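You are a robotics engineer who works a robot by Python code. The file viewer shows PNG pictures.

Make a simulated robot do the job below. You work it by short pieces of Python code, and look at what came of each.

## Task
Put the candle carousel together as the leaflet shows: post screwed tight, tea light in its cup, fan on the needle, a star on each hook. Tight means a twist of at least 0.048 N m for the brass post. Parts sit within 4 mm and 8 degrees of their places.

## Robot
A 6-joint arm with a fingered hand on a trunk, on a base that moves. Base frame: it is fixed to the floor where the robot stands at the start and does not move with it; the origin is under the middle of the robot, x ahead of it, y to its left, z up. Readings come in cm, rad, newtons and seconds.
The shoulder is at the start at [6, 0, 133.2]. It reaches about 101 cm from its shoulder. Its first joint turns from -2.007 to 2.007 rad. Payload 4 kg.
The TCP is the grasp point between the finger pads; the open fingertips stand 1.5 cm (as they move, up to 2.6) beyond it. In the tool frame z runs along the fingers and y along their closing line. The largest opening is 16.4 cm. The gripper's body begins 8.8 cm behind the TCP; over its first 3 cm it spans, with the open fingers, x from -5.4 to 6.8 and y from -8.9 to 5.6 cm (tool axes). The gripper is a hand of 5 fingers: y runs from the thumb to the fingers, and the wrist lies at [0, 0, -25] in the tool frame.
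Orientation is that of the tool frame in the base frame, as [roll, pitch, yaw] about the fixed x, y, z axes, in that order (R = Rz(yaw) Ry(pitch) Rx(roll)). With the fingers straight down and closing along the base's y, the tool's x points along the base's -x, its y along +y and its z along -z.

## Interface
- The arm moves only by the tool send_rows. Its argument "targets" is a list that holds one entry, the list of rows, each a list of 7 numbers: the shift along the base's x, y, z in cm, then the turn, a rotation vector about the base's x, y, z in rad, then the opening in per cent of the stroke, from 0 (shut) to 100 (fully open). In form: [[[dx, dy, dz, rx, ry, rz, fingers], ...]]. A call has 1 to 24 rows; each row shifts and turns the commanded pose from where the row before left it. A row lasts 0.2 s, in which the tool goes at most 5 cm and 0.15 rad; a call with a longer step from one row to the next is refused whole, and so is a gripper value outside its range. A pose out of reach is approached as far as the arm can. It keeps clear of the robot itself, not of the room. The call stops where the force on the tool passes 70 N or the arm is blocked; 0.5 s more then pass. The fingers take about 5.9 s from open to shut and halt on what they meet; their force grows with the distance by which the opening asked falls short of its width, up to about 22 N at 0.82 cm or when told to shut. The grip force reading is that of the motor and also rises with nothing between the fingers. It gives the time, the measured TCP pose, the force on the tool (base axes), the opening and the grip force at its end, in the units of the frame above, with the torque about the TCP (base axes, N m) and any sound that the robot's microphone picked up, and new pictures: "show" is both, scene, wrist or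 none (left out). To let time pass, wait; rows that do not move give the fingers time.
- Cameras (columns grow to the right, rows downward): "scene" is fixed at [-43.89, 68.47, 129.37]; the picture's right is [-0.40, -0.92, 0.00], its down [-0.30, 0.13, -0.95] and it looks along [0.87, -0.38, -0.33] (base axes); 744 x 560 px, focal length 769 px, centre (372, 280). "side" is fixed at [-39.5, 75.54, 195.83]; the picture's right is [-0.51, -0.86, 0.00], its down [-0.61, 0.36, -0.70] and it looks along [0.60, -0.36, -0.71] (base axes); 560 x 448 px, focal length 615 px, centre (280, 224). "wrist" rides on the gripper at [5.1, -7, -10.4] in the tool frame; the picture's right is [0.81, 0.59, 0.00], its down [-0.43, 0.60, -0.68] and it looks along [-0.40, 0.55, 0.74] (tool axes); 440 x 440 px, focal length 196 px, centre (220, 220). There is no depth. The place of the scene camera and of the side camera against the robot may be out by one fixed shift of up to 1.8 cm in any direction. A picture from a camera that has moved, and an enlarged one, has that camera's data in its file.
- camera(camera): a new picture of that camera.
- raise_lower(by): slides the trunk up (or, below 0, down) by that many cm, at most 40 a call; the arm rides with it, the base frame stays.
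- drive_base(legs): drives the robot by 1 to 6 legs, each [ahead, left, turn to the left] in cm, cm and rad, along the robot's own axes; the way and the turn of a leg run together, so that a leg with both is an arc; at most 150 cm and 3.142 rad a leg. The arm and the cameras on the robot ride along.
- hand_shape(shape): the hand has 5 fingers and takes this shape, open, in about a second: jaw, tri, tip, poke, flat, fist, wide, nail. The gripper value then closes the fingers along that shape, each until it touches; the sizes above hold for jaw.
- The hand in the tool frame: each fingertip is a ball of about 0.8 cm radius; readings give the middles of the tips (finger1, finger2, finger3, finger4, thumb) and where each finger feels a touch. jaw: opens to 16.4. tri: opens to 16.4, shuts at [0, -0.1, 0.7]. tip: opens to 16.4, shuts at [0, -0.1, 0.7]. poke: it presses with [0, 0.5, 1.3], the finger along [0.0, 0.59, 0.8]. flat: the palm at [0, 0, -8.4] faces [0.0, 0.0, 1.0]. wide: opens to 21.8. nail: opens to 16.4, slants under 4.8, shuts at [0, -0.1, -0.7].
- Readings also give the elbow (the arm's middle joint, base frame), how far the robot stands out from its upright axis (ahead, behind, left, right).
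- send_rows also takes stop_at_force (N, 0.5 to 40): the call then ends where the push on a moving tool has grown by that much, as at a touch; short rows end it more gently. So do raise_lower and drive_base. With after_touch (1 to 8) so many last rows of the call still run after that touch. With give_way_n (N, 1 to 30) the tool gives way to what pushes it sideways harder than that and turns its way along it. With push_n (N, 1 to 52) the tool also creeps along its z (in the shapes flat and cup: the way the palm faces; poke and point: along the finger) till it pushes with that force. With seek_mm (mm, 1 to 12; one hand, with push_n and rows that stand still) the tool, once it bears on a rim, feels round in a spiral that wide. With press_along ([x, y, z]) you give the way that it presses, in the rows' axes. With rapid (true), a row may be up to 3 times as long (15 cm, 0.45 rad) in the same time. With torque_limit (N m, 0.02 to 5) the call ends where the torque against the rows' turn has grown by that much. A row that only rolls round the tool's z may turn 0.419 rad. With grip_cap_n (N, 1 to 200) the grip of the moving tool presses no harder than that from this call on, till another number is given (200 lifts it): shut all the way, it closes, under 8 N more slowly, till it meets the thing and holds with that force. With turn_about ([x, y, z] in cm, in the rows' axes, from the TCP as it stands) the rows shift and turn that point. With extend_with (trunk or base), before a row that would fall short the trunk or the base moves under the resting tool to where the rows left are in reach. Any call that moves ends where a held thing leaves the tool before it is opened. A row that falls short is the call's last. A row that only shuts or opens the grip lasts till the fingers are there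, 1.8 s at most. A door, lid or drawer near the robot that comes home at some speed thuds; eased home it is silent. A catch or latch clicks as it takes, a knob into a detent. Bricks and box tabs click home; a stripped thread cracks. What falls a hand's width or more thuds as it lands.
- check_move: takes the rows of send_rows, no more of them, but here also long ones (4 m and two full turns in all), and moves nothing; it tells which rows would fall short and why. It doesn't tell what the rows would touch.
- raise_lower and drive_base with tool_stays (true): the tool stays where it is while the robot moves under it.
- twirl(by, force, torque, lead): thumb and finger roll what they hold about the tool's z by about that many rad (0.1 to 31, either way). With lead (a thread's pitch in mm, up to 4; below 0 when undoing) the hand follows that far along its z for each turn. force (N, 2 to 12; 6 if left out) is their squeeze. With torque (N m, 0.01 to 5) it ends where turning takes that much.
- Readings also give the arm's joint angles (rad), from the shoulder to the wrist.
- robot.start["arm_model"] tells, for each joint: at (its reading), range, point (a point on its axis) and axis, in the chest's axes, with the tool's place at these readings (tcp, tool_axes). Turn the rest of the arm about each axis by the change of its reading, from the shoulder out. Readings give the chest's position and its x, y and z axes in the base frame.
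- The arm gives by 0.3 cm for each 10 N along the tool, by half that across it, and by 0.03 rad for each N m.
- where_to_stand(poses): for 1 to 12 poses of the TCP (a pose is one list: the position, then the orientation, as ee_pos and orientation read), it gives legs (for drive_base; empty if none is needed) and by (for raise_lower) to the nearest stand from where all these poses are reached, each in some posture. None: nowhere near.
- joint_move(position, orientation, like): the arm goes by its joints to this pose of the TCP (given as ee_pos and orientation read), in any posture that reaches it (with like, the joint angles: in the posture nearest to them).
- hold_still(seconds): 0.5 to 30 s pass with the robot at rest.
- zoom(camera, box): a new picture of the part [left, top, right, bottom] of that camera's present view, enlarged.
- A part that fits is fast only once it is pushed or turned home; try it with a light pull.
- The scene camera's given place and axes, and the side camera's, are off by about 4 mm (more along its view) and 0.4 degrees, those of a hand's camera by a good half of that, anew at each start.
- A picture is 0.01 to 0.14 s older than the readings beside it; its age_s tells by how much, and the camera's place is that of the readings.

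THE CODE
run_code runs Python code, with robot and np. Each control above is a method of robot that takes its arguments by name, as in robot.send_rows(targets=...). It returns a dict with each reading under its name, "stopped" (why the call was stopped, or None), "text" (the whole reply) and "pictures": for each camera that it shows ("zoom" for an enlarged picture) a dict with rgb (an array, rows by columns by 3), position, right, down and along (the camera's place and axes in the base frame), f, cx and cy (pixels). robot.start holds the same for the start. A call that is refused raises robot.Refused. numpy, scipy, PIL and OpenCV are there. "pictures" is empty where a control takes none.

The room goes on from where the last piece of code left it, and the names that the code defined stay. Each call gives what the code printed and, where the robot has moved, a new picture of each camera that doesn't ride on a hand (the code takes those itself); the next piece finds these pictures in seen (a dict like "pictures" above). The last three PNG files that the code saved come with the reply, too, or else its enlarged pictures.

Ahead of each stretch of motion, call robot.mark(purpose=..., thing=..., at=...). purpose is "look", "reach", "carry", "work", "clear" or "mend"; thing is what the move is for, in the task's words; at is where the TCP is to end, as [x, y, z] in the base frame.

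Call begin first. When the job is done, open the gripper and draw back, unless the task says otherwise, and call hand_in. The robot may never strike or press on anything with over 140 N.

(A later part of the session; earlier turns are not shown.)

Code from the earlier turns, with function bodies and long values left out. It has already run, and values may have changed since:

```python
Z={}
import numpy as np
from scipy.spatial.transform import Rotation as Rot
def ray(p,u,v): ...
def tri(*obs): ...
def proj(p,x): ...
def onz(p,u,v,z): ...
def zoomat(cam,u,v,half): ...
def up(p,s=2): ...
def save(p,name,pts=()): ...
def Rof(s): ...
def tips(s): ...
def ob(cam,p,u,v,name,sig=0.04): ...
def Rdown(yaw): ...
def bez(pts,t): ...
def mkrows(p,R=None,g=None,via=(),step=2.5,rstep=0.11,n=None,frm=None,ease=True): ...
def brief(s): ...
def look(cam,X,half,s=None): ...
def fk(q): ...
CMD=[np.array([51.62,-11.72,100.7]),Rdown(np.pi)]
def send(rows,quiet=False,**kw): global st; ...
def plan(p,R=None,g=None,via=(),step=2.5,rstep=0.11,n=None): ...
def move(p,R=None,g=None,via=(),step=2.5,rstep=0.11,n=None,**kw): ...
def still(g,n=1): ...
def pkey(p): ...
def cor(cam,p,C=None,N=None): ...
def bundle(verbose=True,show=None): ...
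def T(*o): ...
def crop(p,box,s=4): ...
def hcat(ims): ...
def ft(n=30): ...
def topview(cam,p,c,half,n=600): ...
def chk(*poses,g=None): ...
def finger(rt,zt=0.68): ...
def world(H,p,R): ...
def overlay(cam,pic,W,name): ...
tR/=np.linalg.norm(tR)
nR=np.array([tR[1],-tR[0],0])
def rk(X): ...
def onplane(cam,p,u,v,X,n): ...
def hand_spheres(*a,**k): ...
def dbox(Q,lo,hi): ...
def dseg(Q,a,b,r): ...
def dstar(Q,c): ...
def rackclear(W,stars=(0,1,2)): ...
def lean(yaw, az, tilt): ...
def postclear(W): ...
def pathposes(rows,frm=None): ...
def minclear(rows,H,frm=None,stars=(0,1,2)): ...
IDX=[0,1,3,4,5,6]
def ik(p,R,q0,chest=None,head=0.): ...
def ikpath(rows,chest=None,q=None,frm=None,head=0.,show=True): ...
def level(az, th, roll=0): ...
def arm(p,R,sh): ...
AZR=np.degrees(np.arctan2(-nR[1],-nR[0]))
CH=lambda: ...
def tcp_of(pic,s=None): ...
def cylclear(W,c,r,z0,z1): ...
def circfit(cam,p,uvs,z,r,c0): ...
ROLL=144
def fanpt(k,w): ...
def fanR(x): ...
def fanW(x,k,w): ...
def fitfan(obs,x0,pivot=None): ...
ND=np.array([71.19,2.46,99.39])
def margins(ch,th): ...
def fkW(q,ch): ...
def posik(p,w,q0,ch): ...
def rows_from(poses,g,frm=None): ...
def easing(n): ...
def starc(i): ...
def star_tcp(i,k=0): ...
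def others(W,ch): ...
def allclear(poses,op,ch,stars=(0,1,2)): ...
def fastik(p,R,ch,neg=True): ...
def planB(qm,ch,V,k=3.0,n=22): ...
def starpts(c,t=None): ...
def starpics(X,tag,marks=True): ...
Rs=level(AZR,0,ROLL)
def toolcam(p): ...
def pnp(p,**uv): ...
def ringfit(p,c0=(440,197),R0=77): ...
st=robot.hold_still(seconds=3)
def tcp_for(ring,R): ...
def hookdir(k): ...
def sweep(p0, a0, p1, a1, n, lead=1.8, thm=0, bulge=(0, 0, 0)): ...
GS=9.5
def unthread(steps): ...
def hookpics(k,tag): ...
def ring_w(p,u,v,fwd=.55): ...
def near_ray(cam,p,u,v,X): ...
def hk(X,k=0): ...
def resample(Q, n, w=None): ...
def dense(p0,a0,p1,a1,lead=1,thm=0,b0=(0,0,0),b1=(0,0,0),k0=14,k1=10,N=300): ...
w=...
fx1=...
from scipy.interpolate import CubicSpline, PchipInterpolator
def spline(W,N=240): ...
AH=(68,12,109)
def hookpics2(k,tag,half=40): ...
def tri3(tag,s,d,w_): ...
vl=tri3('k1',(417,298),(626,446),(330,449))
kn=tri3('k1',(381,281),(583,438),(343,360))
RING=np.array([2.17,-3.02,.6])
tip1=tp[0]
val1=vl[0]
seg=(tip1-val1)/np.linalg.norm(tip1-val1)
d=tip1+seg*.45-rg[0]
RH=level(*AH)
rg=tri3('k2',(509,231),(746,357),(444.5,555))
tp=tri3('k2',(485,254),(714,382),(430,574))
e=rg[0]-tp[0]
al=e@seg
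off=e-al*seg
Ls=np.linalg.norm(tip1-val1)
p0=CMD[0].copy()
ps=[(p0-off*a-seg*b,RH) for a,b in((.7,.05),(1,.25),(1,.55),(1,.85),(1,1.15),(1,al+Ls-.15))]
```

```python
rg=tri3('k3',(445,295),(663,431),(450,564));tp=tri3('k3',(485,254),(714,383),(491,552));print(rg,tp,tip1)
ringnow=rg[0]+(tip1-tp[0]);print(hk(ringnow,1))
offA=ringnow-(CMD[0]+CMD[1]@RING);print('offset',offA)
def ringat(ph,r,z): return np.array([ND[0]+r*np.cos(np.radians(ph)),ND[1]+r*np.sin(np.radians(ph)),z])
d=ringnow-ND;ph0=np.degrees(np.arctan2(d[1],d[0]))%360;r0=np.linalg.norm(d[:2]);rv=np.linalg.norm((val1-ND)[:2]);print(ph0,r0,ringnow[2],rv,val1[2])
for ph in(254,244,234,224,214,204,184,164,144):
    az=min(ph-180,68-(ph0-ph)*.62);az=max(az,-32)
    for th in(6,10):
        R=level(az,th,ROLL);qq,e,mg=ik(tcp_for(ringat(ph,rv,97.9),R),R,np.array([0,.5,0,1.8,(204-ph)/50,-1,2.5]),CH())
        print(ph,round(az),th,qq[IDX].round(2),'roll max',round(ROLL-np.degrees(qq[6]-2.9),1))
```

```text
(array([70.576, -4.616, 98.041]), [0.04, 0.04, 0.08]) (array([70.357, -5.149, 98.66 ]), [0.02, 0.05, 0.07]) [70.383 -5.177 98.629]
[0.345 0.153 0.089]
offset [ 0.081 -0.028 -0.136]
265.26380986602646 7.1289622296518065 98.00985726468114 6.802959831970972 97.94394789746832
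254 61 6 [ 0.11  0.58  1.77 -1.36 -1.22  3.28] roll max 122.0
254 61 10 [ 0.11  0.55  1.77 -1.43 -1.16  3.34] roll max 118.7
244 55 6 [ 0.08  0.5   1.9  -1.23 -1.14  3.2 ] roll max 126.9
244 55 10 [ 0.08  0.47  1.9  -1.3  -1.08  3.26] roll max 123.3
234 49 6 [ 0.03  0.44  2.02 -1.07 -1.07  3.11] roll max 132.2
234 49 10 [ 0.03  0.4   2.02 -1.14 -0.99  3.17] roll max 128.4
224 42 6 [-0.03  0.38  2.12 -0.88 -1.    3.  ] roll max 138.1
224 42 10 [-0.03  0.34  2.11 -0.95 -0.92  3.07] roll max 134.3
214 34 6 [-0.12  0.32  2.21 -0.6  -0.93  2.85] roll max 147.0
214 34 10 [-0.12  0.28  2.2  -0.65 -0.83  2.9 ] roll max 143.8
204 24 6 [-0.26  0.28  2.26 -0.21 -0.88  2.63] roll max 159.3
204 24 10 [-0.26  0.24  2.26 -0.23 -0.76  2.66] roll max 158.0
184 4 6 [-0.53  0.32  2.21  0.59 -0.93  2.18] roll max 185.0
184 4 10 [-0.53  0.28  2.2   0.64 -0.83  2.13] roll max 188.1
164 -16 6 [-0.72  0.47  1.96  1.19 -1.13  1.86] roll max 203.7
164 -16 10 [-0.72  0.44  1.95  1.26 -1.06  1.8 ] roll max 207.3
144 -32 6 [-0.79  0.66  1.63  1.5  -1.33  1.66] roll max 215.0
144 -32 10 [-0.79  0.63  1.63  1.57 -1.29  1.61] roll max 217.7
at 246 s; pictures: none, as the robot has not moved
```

```python
PH=[143,152,164,184,204,212,224,234,244,254,265.3]
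fA=PchipInterpolator(PH,np.array([(-32,8,144),(-26,7.3,144),(-16,6.5,144),(4,6,144),(24,6,144),(31.5,6,144),(41,6.5,135.5),(48,7.5,129),(54.5,9,122.5),(61,10.5,116.5),AH],float))
def arc(pa,pb,wts,rfun,zfun,off):
    s=np.cumsum(wts)/np.sum(wts);out=[]
    for i,x in enumerate(s):
        ph=pa+(pb-pa)*x;R=level(*fA(min(ph,265.3)));out.append((tcp_for(ringat(ph,rfun(i,x),zfun(i,x))-off(x),R),R))
    return out
offM=np.array([.06,.05,-.14])
wts=[.1,.3,.55,.8]+[1]*8+[.8,.55,.25]
ps=arc(ph0,212,wts,lambda i,x:r0+(6.88-r0)*min(1,(i+1)/2),lambda i,x:ringnow[2]+(97.93-ringnow[2])*min(1,(i+1)/2),lambda x:offA+(offM-offA)*x)
rows=rows_from(ps,GS);qq,m=ikpath(rows,CH(),show=False);c=allclear(ps,2,CH(),stars=(0,));print(m,c)
print(np.round([[np.linalg.norm(r[:3]),np.linalg.norm(r[3:6])] for r in rows],2).T)
assert m>.06 and c['peg']>1.5
send(rows,quiet=True);print(st['stopped'],st['joint angles'],st['opening'])
def spin(x,dph):
    y=x.copy();Rz=Rot.from_rotvec([0,0,np.radians(dph)]).as_matrix();y[:3]=ND+Rz@(x[:3]-ND);y[3:5]=(Rz@[x[3],x[4],0])[:2];y[5]+=np.radians(dph);return y
fx=spin(fx1,212-264)
hookpics2(1,'k4',50)
```

```text
0.09534269213833024 {'bar': 40.58, 'up': 40.61, 'foot': 42.03, 'pins': 45.59, 'stars': 56.09, 'table': 6.57, 'leaf': 37.0, 'box': 27.4, 'peg': 7.3, 'fan': -0.41, 'base': 2.67}
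[[0.16 0.28 0.45 0.65 0.81 0.8  0.8  0.81 0.81 0.81 0.82 0.88 0.7  0.43
  0.17]
 [0.01 0.02 0.05 0.07 0.08 0.08 0.08 0.08 0.08 0.08 0.08 0.1  0.08 0.05
  0.02]]
None [-0.152, 0.305, 0.0, 2.227, -0.501, -0.906, 2.798] 1.93
cam tcp [64.464 -1.804 94.13 ] pred [array([428.064, 498.159]), array([429.611, 528.125]), array([ 401.719, -161.725])]
at 249 s; pictures: scene, side, a.png, b.png, c.png
```

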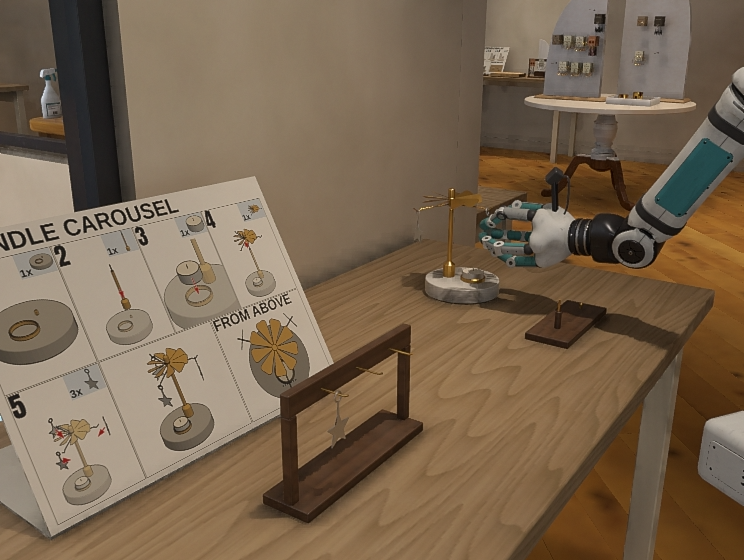

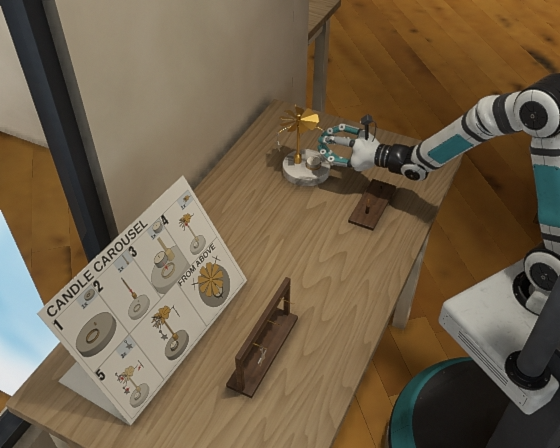

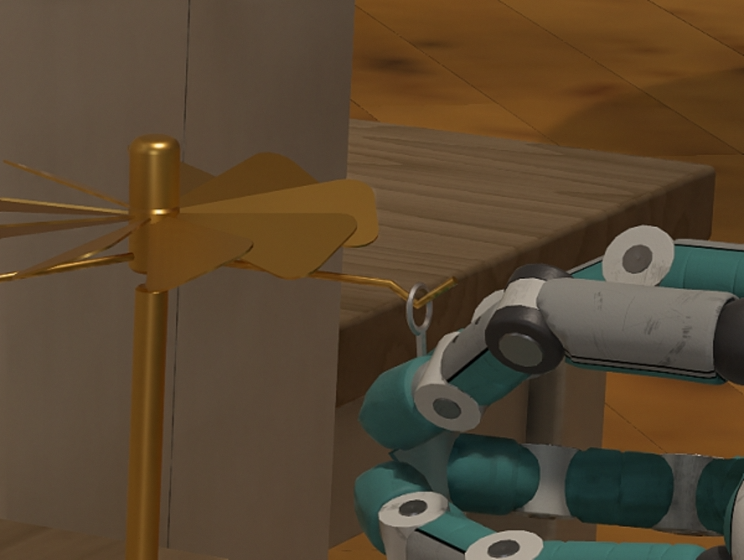

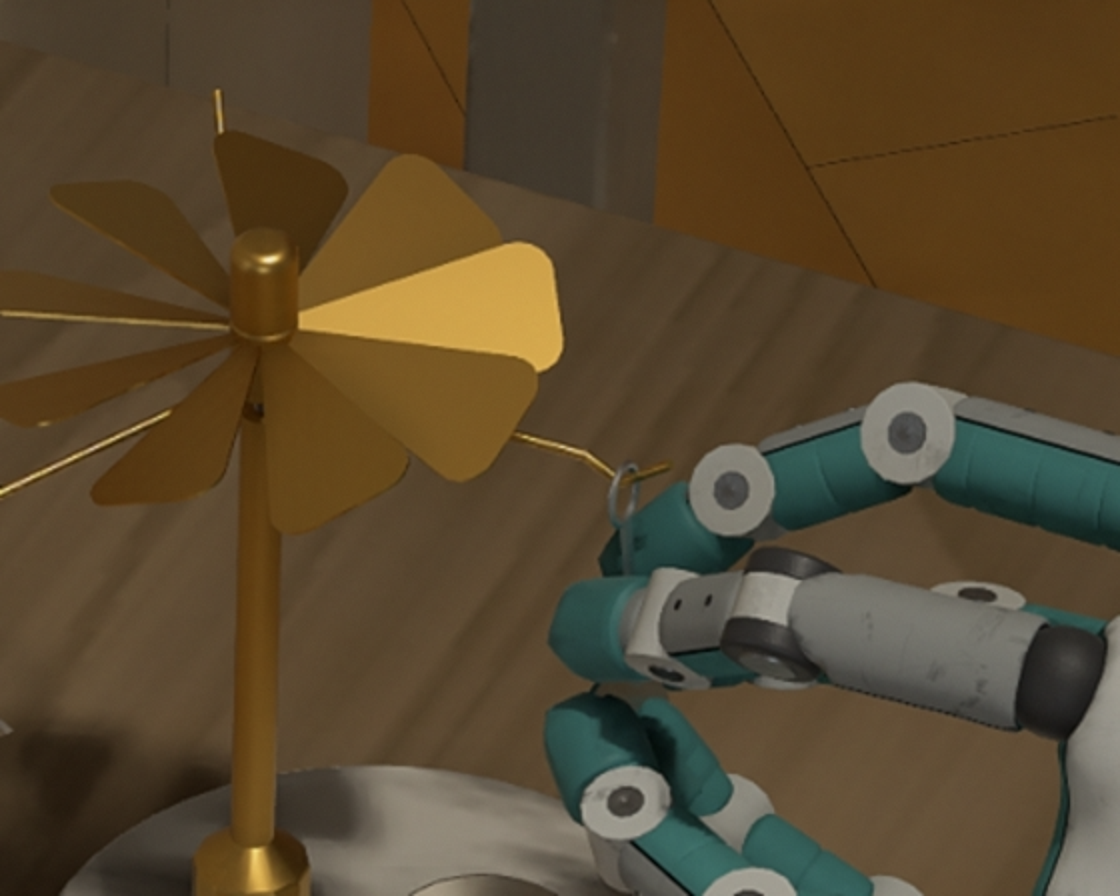

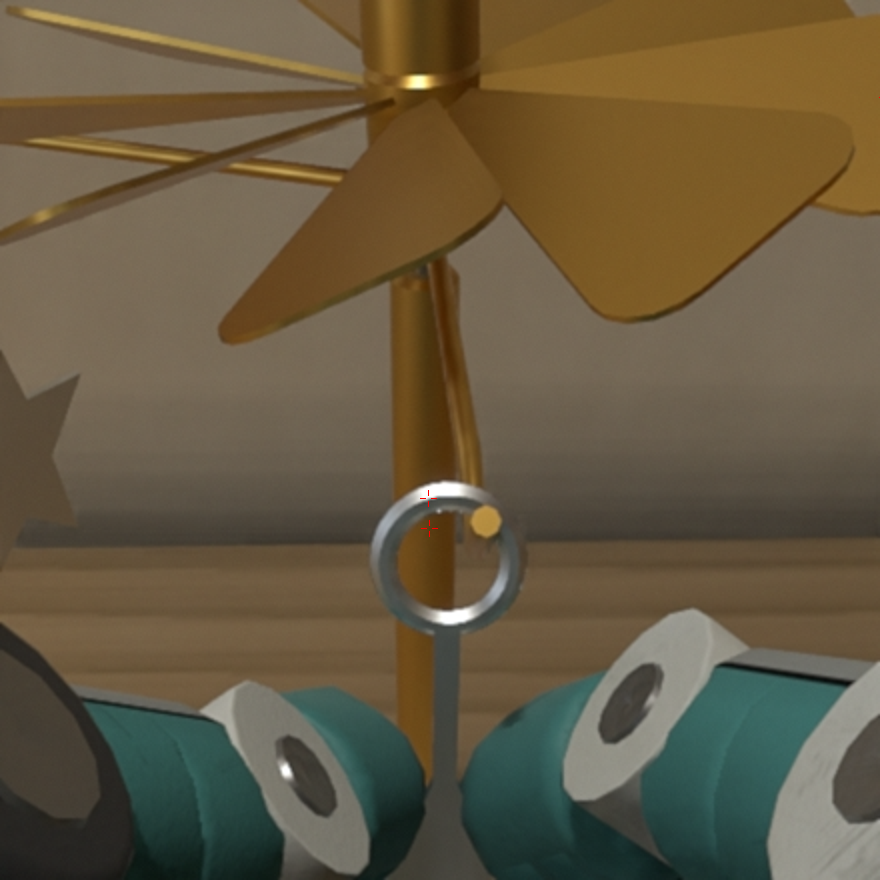

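```python
rg=tri3('k4',(419,309),(624,494),(447.5,557));tp=tri3('k4',(455,281),(667,467),(486,521));print(rg,tp)
ringnow=rg[0];offB=ringnow-(CMD[0]+CMD[1]@RING);d=ringnow-ND;ph1=np.degrees(np.arctan2(d[1],d[0]))%360;r1=np.linalg.norm(d[:2]);print(offB,ph1,r1,ringnow[2],'tip r',np.linalg.norm((tp[0]-ND)[:2]))
PH[0]=141;fA=PchipInterpolator(PH,np.array([(-33,8,144),(-26,7.3,144),(-16,6.5,144),(4,6,144),(24,6,144),(31.5,6,144),(41,6.5,135.5),(48,7.5,129),(54.5,9,122.5),(61,10.5,116.5),AH],float))
offE=np.array([0.02,.03,-.17])
wts=[.25,.55,.8]+[1]*13+[.8,.55,.25]
assert abs(ph1-212)<1.5 and np.linalg.norm(offB)<.45
ps=arc(212,141,wts,lambda i,x:6.88+(6.83-6.88)*x,lambda i,x:97.93+(97.85-97.93)*x,lambda x:offM+(offE-offM)*x)
rows=rows_from(ps,GS);qq,m=ikpath(rows,CH(),show=False);c=allclear(ps,2,CH(),stars=(0,));print(m,c)
print(np.round([[np.linalg.norm(r[:3]),np.linalg.norm(r[3:6])] for r in rows],2).T)
assert m>.06 and c['peg']>1.5
send(rows,quiet=True);print(st['stopped'],st['joint angles'],st['opening'])
fx=spin(fx1,143.7-264)
hookpics(1,'k5')
```

```text
(array([65.42 , -1.309, 97.752]), [0.04, 0.03, 0.02]) (array([64.936, -1.889, 98.441]), [0.06, 0.06, 0.03])
[ 0.125 -0.073 -0.318] 213.15103231516892 6.8916083714976555 97.75152225686386 tip r 7.617088789349546
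0.09022769455822521 {'bar': 14.6, 'up': 14.7, 'foot': 18.21, 'pins': 19.68, 'stars': 30.32, 'table': 6.55, 'leaf': 12.5, 'box': 23.6, 'peg': 4.4, 'fan': -0.28, 'base': 2.67}
[[0.15 0.33 0.48 0.6  0.6  0.6  0.6  0.6  0.6  0.6  0.6  0.6  0.6  0.59
  0.59 0.58 0.46 0.32 0.14]
 [0.02 0.04 0.06 0.07 0.08 0.08 0.08 0.08 0.08 0.08 0.08 0.07 0.07 0.07
  0.06 0.05 0.04 0.02 0.01]]
None [-0.791, 0.668, 0.0, 1.595, 1.552, -1.328, 1.625] 1.9
cam tcp [64.933  7.461 94.306] pred [array([490.283, 528.087]), array([493.16 , 551.205]), array([ 508.64 , -161.833])]
at 253 s; pictures: scene, side, a.png, b.png, c.png
```

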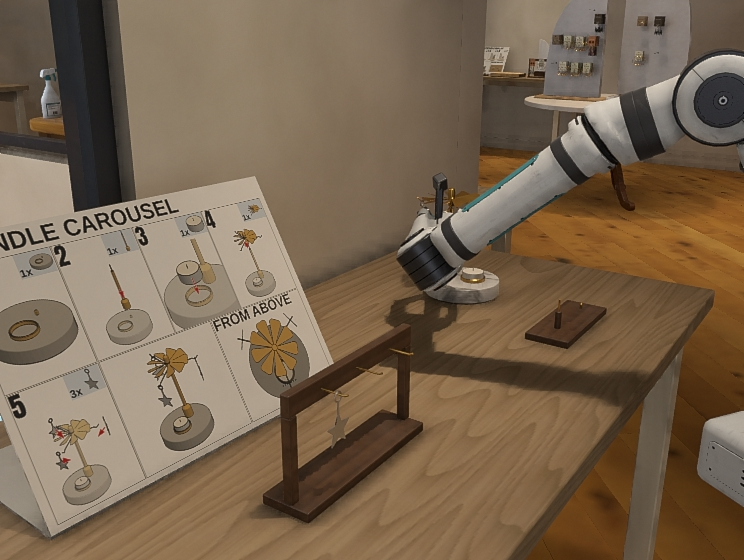

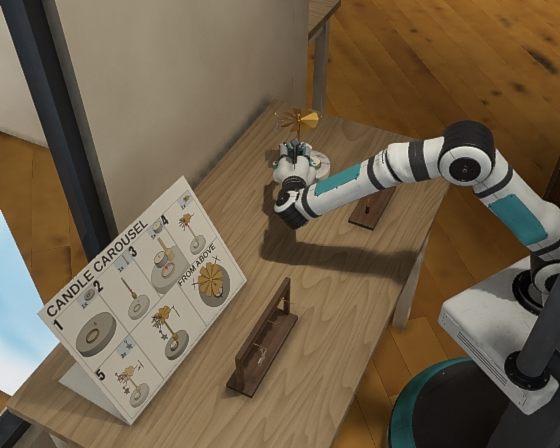

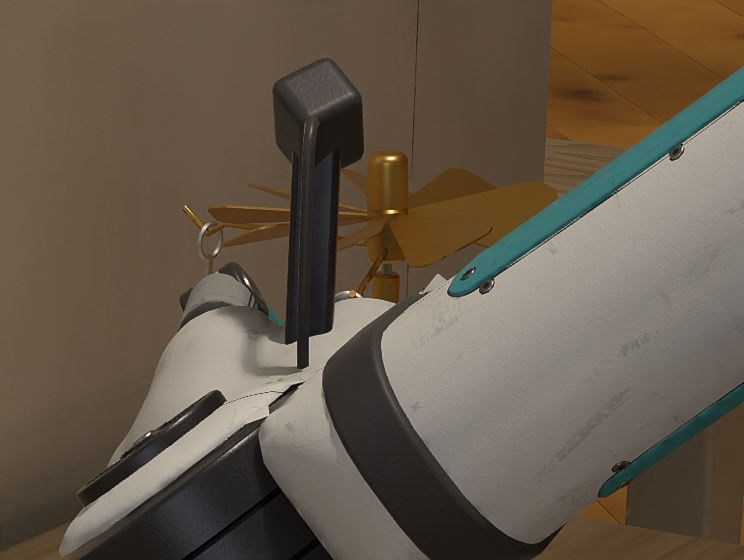

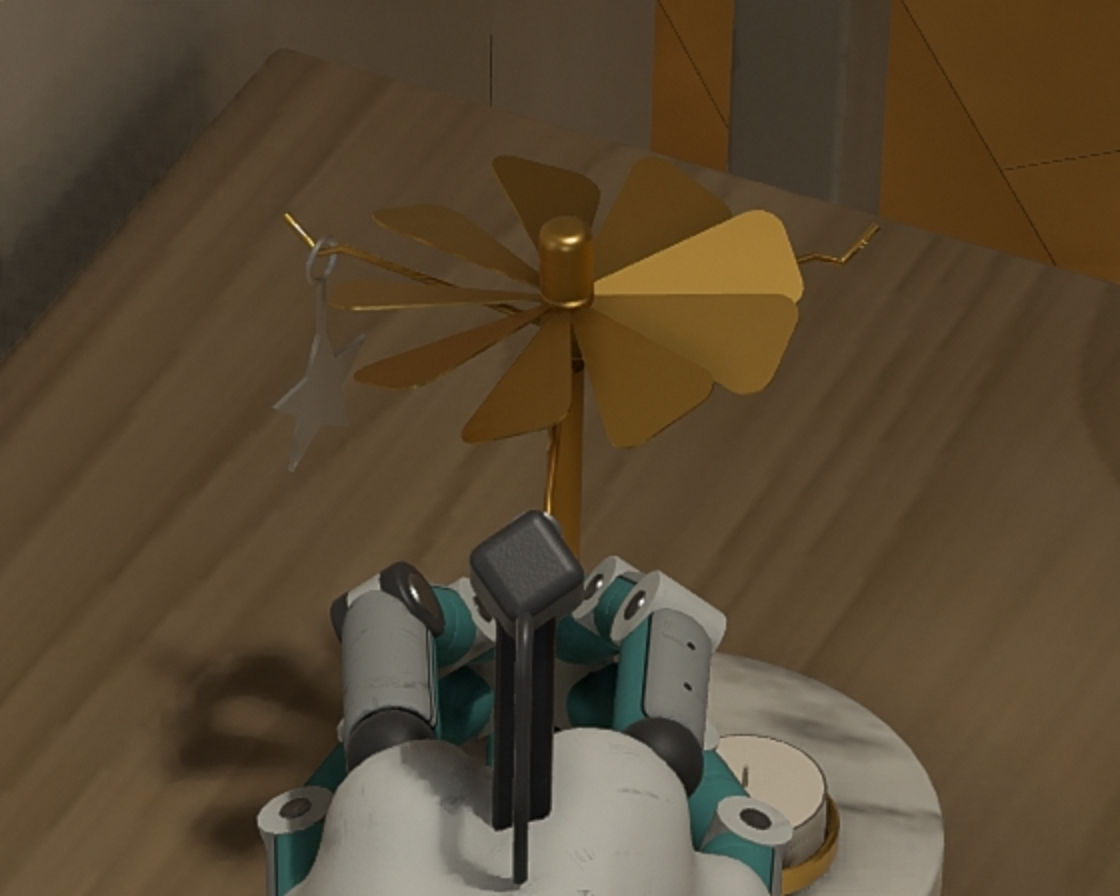

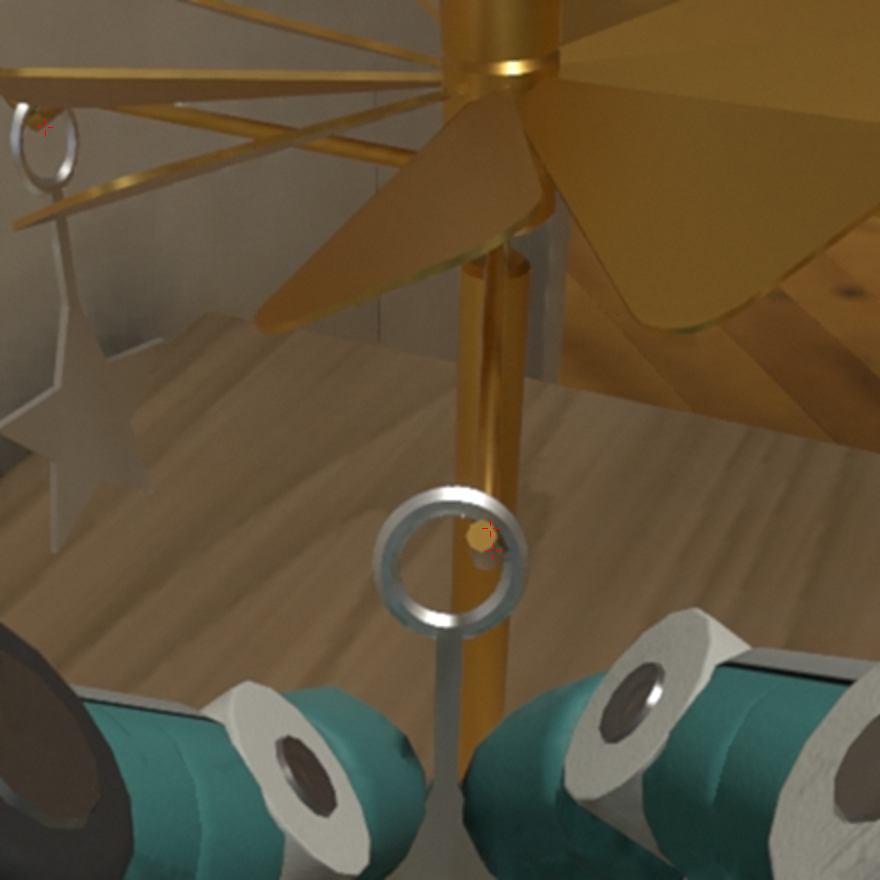

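```python
Rr=level(-33,6.5,144);ring_c=CMD[0]+CMD[1]@RING;right=np.array([np.sin(np.radians(-37)),-np.cos(np.radians(-37)),0])
ps=[(tcp_for(ring_c+right*a+[0,0,-b],level(-33,t,144)),level(-33,t,144)) for a,b,t in((.12,.06,7.6),(.23,.2,7.1),(.27,.34,6.7),(.27,.42,6.5))]
rows=rows_from(ps,GS);qq,m=ikpath(rows,CH(),show=False);print(m)
send(rows,quiet=True);print(st['stopped'],st['joint angles'],st['opening'])
hookpics(1,'k6')
```

```text
0.07250860358727884
None [-0.789, 0.677, 0.0, 1.609, 1.525, -1.34, 1.655] 1.92
cam tcp [64.893  7.105 93.921] pred [array([444.83 , 481.994]), array([453.042, 514.213]), array([ 473.91 , -188.679])]
at 254 s; pictures: scene, side, a.png, b.png, c.png
```

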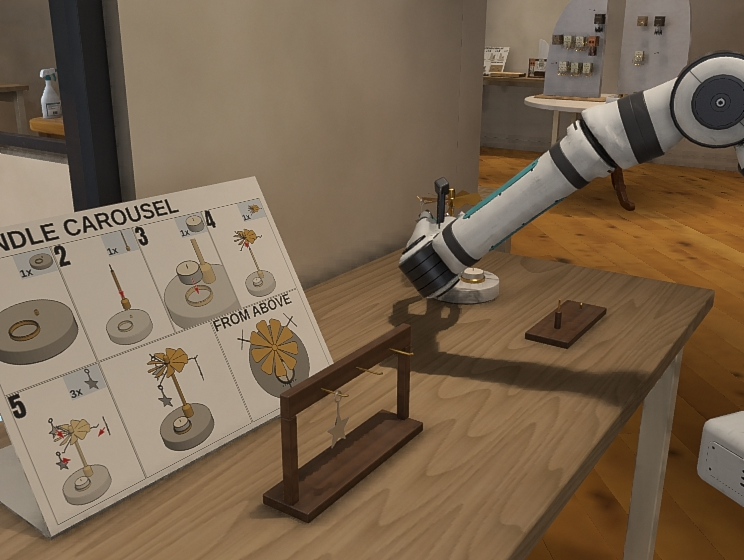

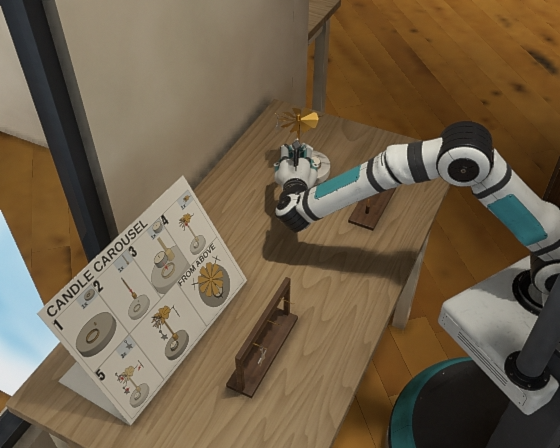

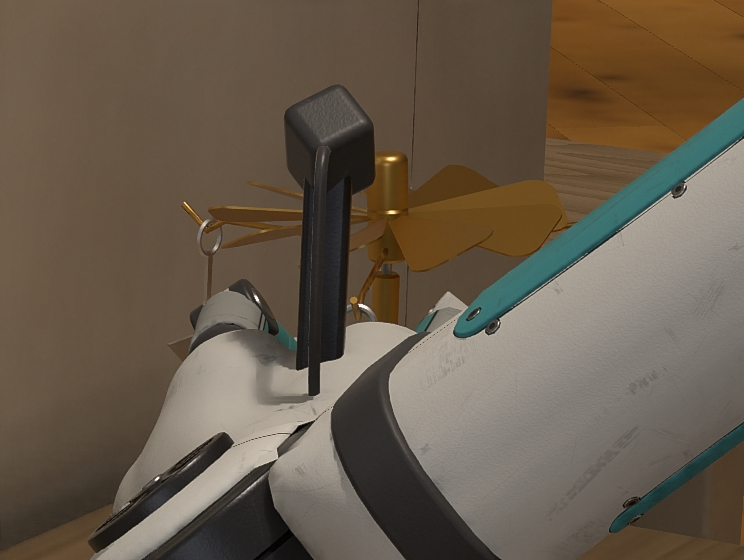

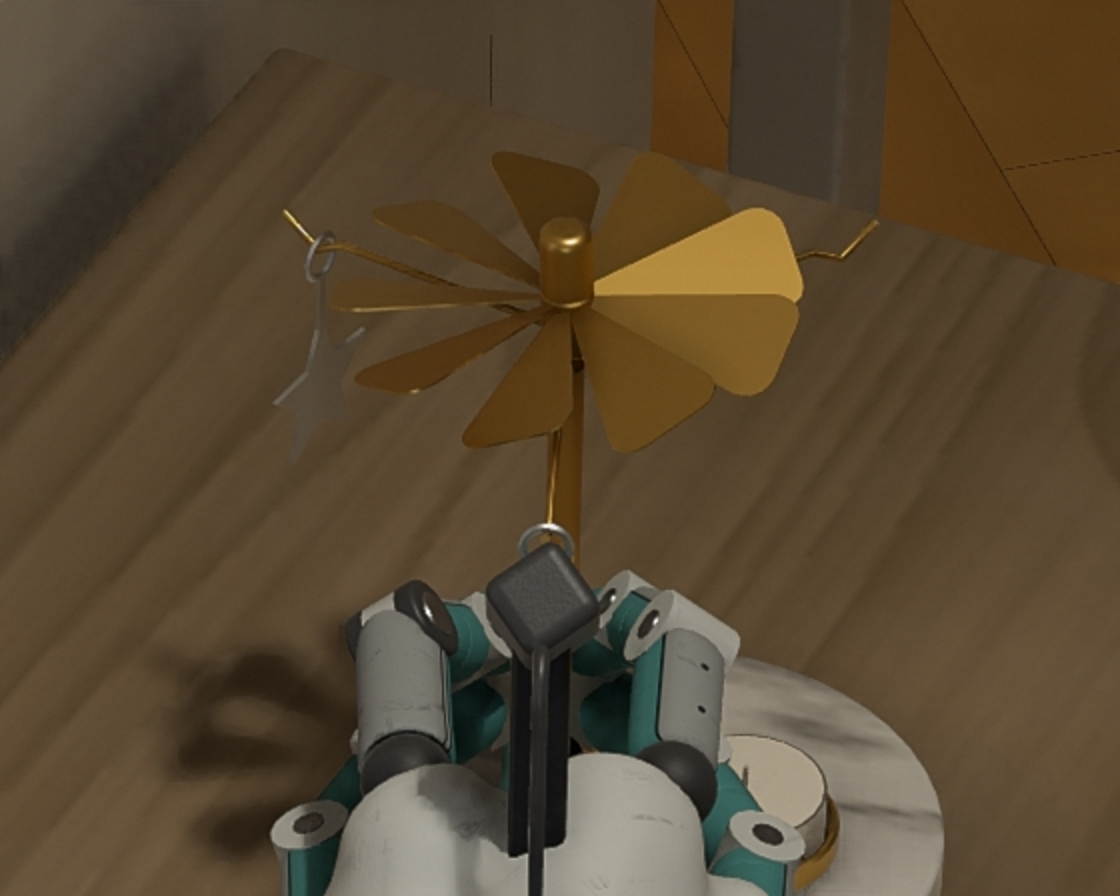

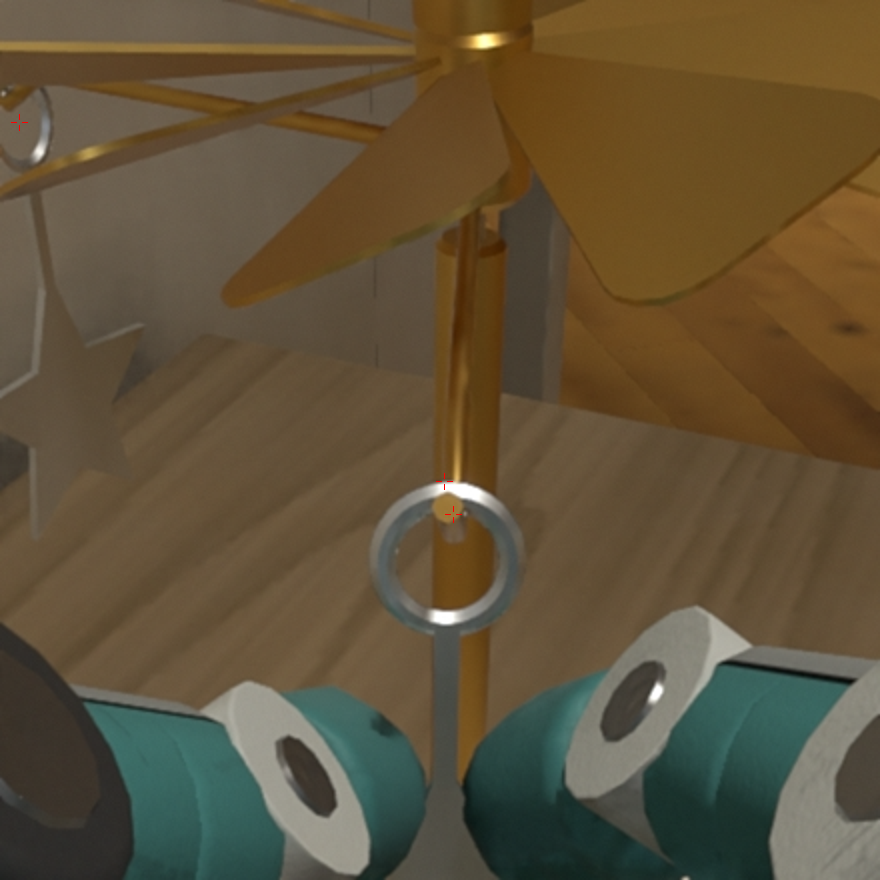

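```python
hd=hookdir(1)
robot.mark(purpose='clear',thing='star',at=[float(x) for x in CMD[0]+hd*3])
send([[0,0,0,0,0,0,24.]],quiet=True);print(st['stopped'],st['opening'],st.get('touch'))
hookpics(1,'k7')
Z['wk7b']=up(robot.zoom(camera='wrist',box=[142,115,302,275])['pictures']['zoom']);save(Z['wk7b'],'c.png')
```

```text
None 3.9 None
cam tcp [64.888  7.099 93.938] pred [array([444.258, 483.274]), array([452.551, 515.361]), array([ 473.333, -186.71 ])]
at 256 s; pictures: scene, side, a.png, b.png, c.png
```

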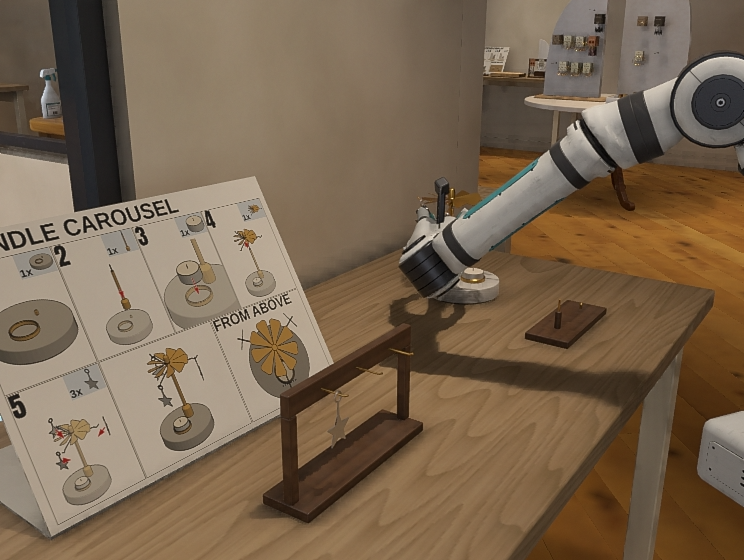

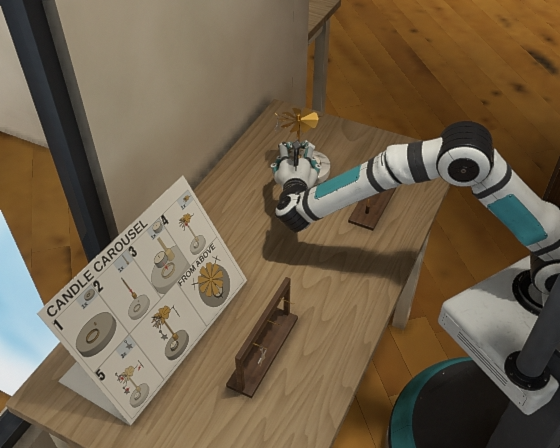

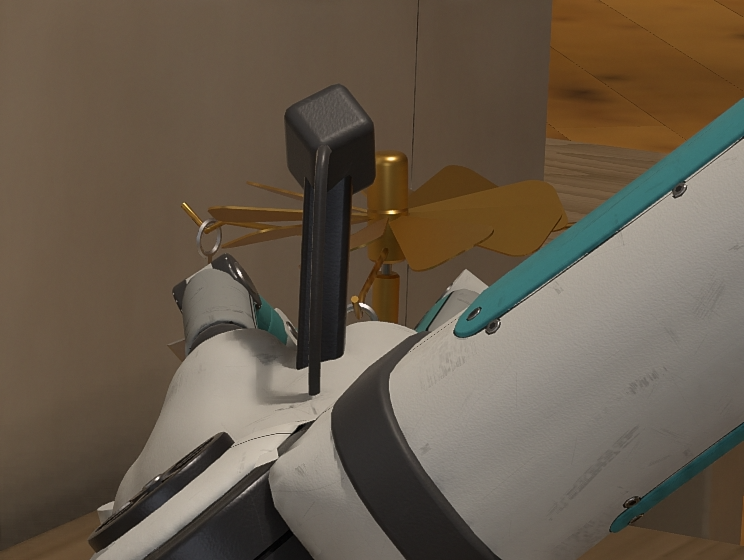

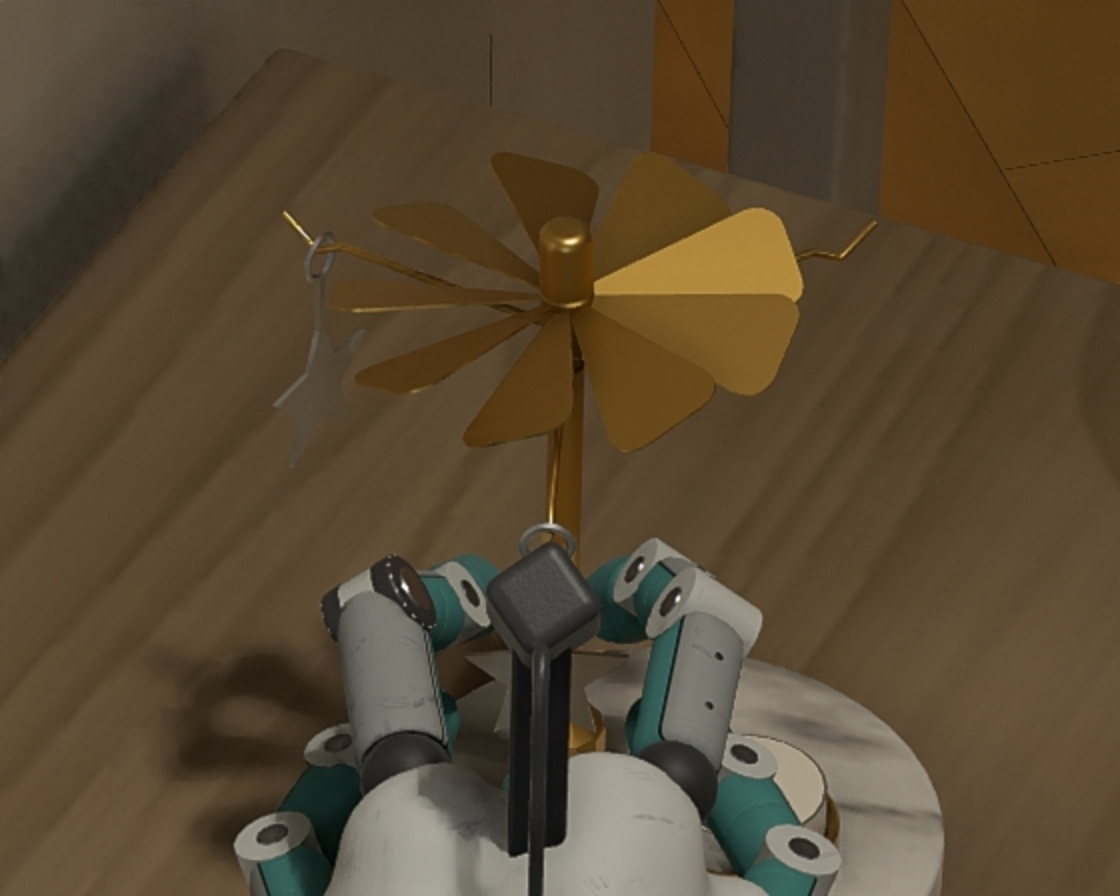

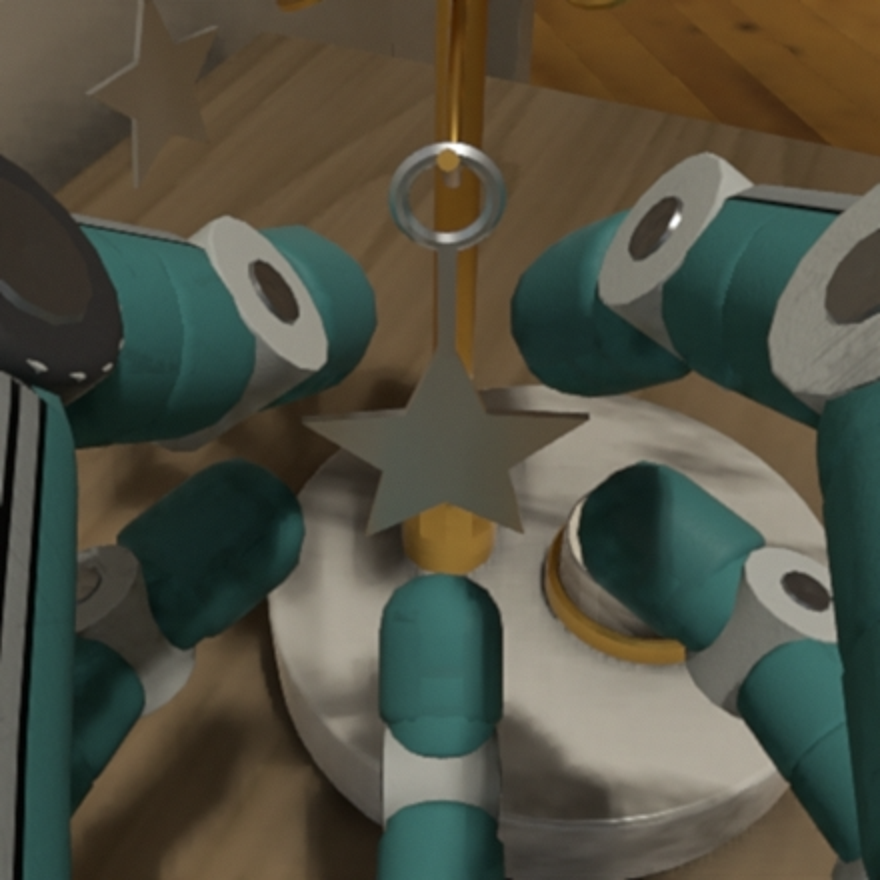

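```python
p0=CMD[0].copy()
ret=[(p0+hd*d,level(-33,th,ROLL)) for d,th in((.4,6.7),(1.2,7.5))]
goal=star_tcp(1,3)+tR*.1+[0,0,-.04]
for B in(5,6.5,8):
    Q=dense(ret[-1][0],(-33,7.5,ROLL),goal,(AZR,0,ROLL),lead=1/1.5,thm=9,b0=hd*3,b1=nR*B,k0=20,k1=14)
    ps=ret+resample(Q,22,w);rows=rows_from(ps,24)
    qq,m=ikpath(rows,CH(),show=False);c=allclear([(p,level(*a)) for p,a in Q[::2]],3.6,CH(),stars=(0,));print(B,qq,m,c,max(np.linalg.norm(r[:3]) for r in rows))
print(allclear([(star_tcp(1),Rs)],3.4,CH(),stars=()))
```

```text
5 [-1.746  0.638  0.     1.907  1.244 -1.355  1.953] 0.0066161612100068545 {'bar': -0.07, 'up': -0.73, 'foot': 3.98, 'pins': -0.84, 'stars': 2.47, 'table': 1.34, 'leaf': 11.8, 'box': 21.6, 'peg': 11.4, 'fan': 0.51, 'base': 3.31} 3.4471573818820755
6.5 [-1.746  0.638  0.     1.907  1.244 -1.355  1.953] 0.006580175535890298 {'bar': 0.34, 'up': -0.34, 'foot': 4.21, 'pins': -0.47, 'stars': 2.53, 'table': 1.34, 'leaf': 11.8, 'box': 21.3, 'peg': 11.4, 'fan': 0.51, 'base': 3.31} 3.4748869590873506
8 [-1.746  0.638  0.     1.907  1.244 -1.355  1.953] 0.006541621346244364 {'bar': 0.75, 'up': -0.01, 'foot': 4.45, 'pins': 0.12, 'stars': 2.59, 'table': 1.34, 'leaf': 11.8, 'box': 21.1, 'peg': 11.4, 'fan': 0.51, 'base': 3.31} 3.506670130083799
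{'bar': 1.46, 'up': 1.57, 'foot': 2.31, 'pins': 1.3, 'table': 1.42, 'leaf': 16.6, 'box': 25.1, 'peg': 47.7, 'fan': 55.85, 'base': 55.34}
at 256 s; pictures: none, as the robot has not moved
```

```python
def rk(t,n,z): q=starc(2)+tR*t+nR*n;q[2]=z;return q
W=[(ret[-1][0],(-33,7.5,ROLL)),(p0+hd*4.2+[-.3,-.4,.05],(-31,9.5,ROLL)),([50,13.3,94],(-17,12,ROLL)),(rk(22,0,93),(4,10,ROLL)),(rk(10,5.0,91.9),(20,6.5,ROLL)),(rk(-1.5,6.0,90.7),(30.5,2.2,ROLL)),(rk(-5,5,90.35),(32,.6,ROLL)),(goal,(AZR,0,ROLL))]
Q=spline(W);ps=ret+resample(Q,22,w);rows=rows_from(ps,24)
for i,r in enumerate(rows):
    if i>7: r[6]=21.
qq,m=ikpath(rows,CH());c=allclear([(p,level(*a)) for p,a in Q[::2]],3.6,CH(),stars=(0,));print(m,c,max(np.linalg.norm(r[:3]) for r in rows),max(np.linalg.norm(r[3:6]) for r in rows))
print(np.round([hk(p,1)[:2] for p,R in ps[:6]],2).tolist())
```

```text
1 [64.522  7.298 93.973] [-0.796  0.676  1.615  1.529 -1.344  1.655] 0.0 0.07
2 [63.895  7.795 93.973] [-0.809  0.668  1.617  1.549 -1.344  1.647] 0.0 0.07
3 [62.732  8.471 93.996] [-0.829  0.646  1.641  1.568 -1.338  1.646] 0.0 0.08
4 [60.783  9.472 94.03 ] [-0.863  0.609  1.689  1.584 -1.329  1.654] 0.0 0.09
5 [58.057 10.577 94.061] [-0.909  0.552  1.772  1.584 -1.31   1.677] 0.0 0.1
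6 [55.044 11.623 94.068] [-0.959  0.489  1.867  1.573 -1.287  1.706] 0.0 0.13
7 [52.01  12.624 94.041] [-1.013  0.431  1.954  1.558 -1.27   1.736] 0.0 0.14
8 [48.929 13.673 93.969] [-1.072  0.385  2.029  1.546 -1.266  1.765] 0.0 0.15
9 [45.867 14.796 93.849] [-1.135  0.348  2.092  1.535 -1.268  1.794] 0.0 0.15
10 [42.852 15.992 93.69 ] [-1.202  0.319  2.146  1.524 -1.274  1.821] 0.0 0.14
11 [39.883 17.266 93.499] [-1.27   0.298  2.191  1.514 -1.282  1.847] 0.0 0.13
12 [36.964 18.624 93.283] [-1.339  0.286  2.225  1.504 -1.291  1.872] 0.0 0.12
13 [34.097 20.075 93.05 ] [-1.408  0.281  2.25   1.494 -1.301  1.893] 0.0 0.11
14 [31.305 21.626 92.809] [-1.475  0.283  2.265  1.482 -1.31   1.913] 0.0 0.1
15 [28.622 23.293 92.558] [-1.537  0.293  2.273  1.462 -1.318  1.934] 0.0 0.1
16 [26.048 25.128 92.29 ] [-1.594  0.312  2.269  1.438 -1.327  1.953] 0.0 0.09
17 [23.584 27.185 91.996] [-1.645  0.342  2.251  1.413 -1.335  1.968] 0.0 0.08
18 [21.269 29.492 91.672] [-1.688  0.381  2.217  1.387 -1.344  1.978] 0.0 0.07
19 [19.159 31.991 91.331] [-1.721  0.427  2.173  1.354 -1.349  1.985] 0.0 0.06
20 [17.236 34.712 90.979] [-1.747  0.481  2.116  1.319 -1.354  1.987] 0.0 0.06
21 [15.672 37.422 90.658] [-1.764  0.539  2.043  1.296 -1.361  1.978] 0.0 0.05
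22 [14.833 39.761 90.416] [-1.769  0.592  1.973  1.278 -1.365  1.964] 0.0 0.05
23 [15.122 41.347 90.292] [-1.755  0.625  1.926  1.255 -1.36   1.956] 0.0 0.05
24 [15.487 41.998 90.252] [-1.746  0.638  1.907  1.244 -1.355  1.953] 0.0 0.06
0.04887182093824349 {'bar': 3.96, 'up': 3.58, 'foot': 4.44, 'pins': 2.19, 'stars': 2.48, 'table': 1.32, 'leaf': 12.0, 'box': 15.4, 'peg': 11.4, 'fan': 0.51, 'base': 3.31} 3.3505953815432625 0.0722776400747667
[[1.46, 0.08], [2.26, 0.08], [3.59, 0.27], [5.74, 0.7], [8.56, 1.52], [11.58, 2.57]]
at 256 s; pictures: none, as the robot has not moved
```

```python
robot.mark(purpose='reach',thing='star',at=[float(x) for x in star_tcp(1)])
send(rows,quiet=True);print(st['stopped'],st['ee_pos'],st['joint angles'],st['opening'])
starpics(starc(1),'t1a',False)
Z['sf2']=look('scene',ND-[0,0,3],52);save(cor('scene',Z['sf2']),'a.png')
Z['df2']=look('side',ND-[0,0,3],40);save(cor('side',Z['df2']),'b.png')
```

```text
None [15.64, 41.93, 90.11] [-1.74, 0.635, 0.0, 1.906, 1.25, -1.351, 1.955] 3.3
cam tcp [15.506 42.008 90.159]
at 262 s; pictures: scene, side, c.png, a.png, b.png
```

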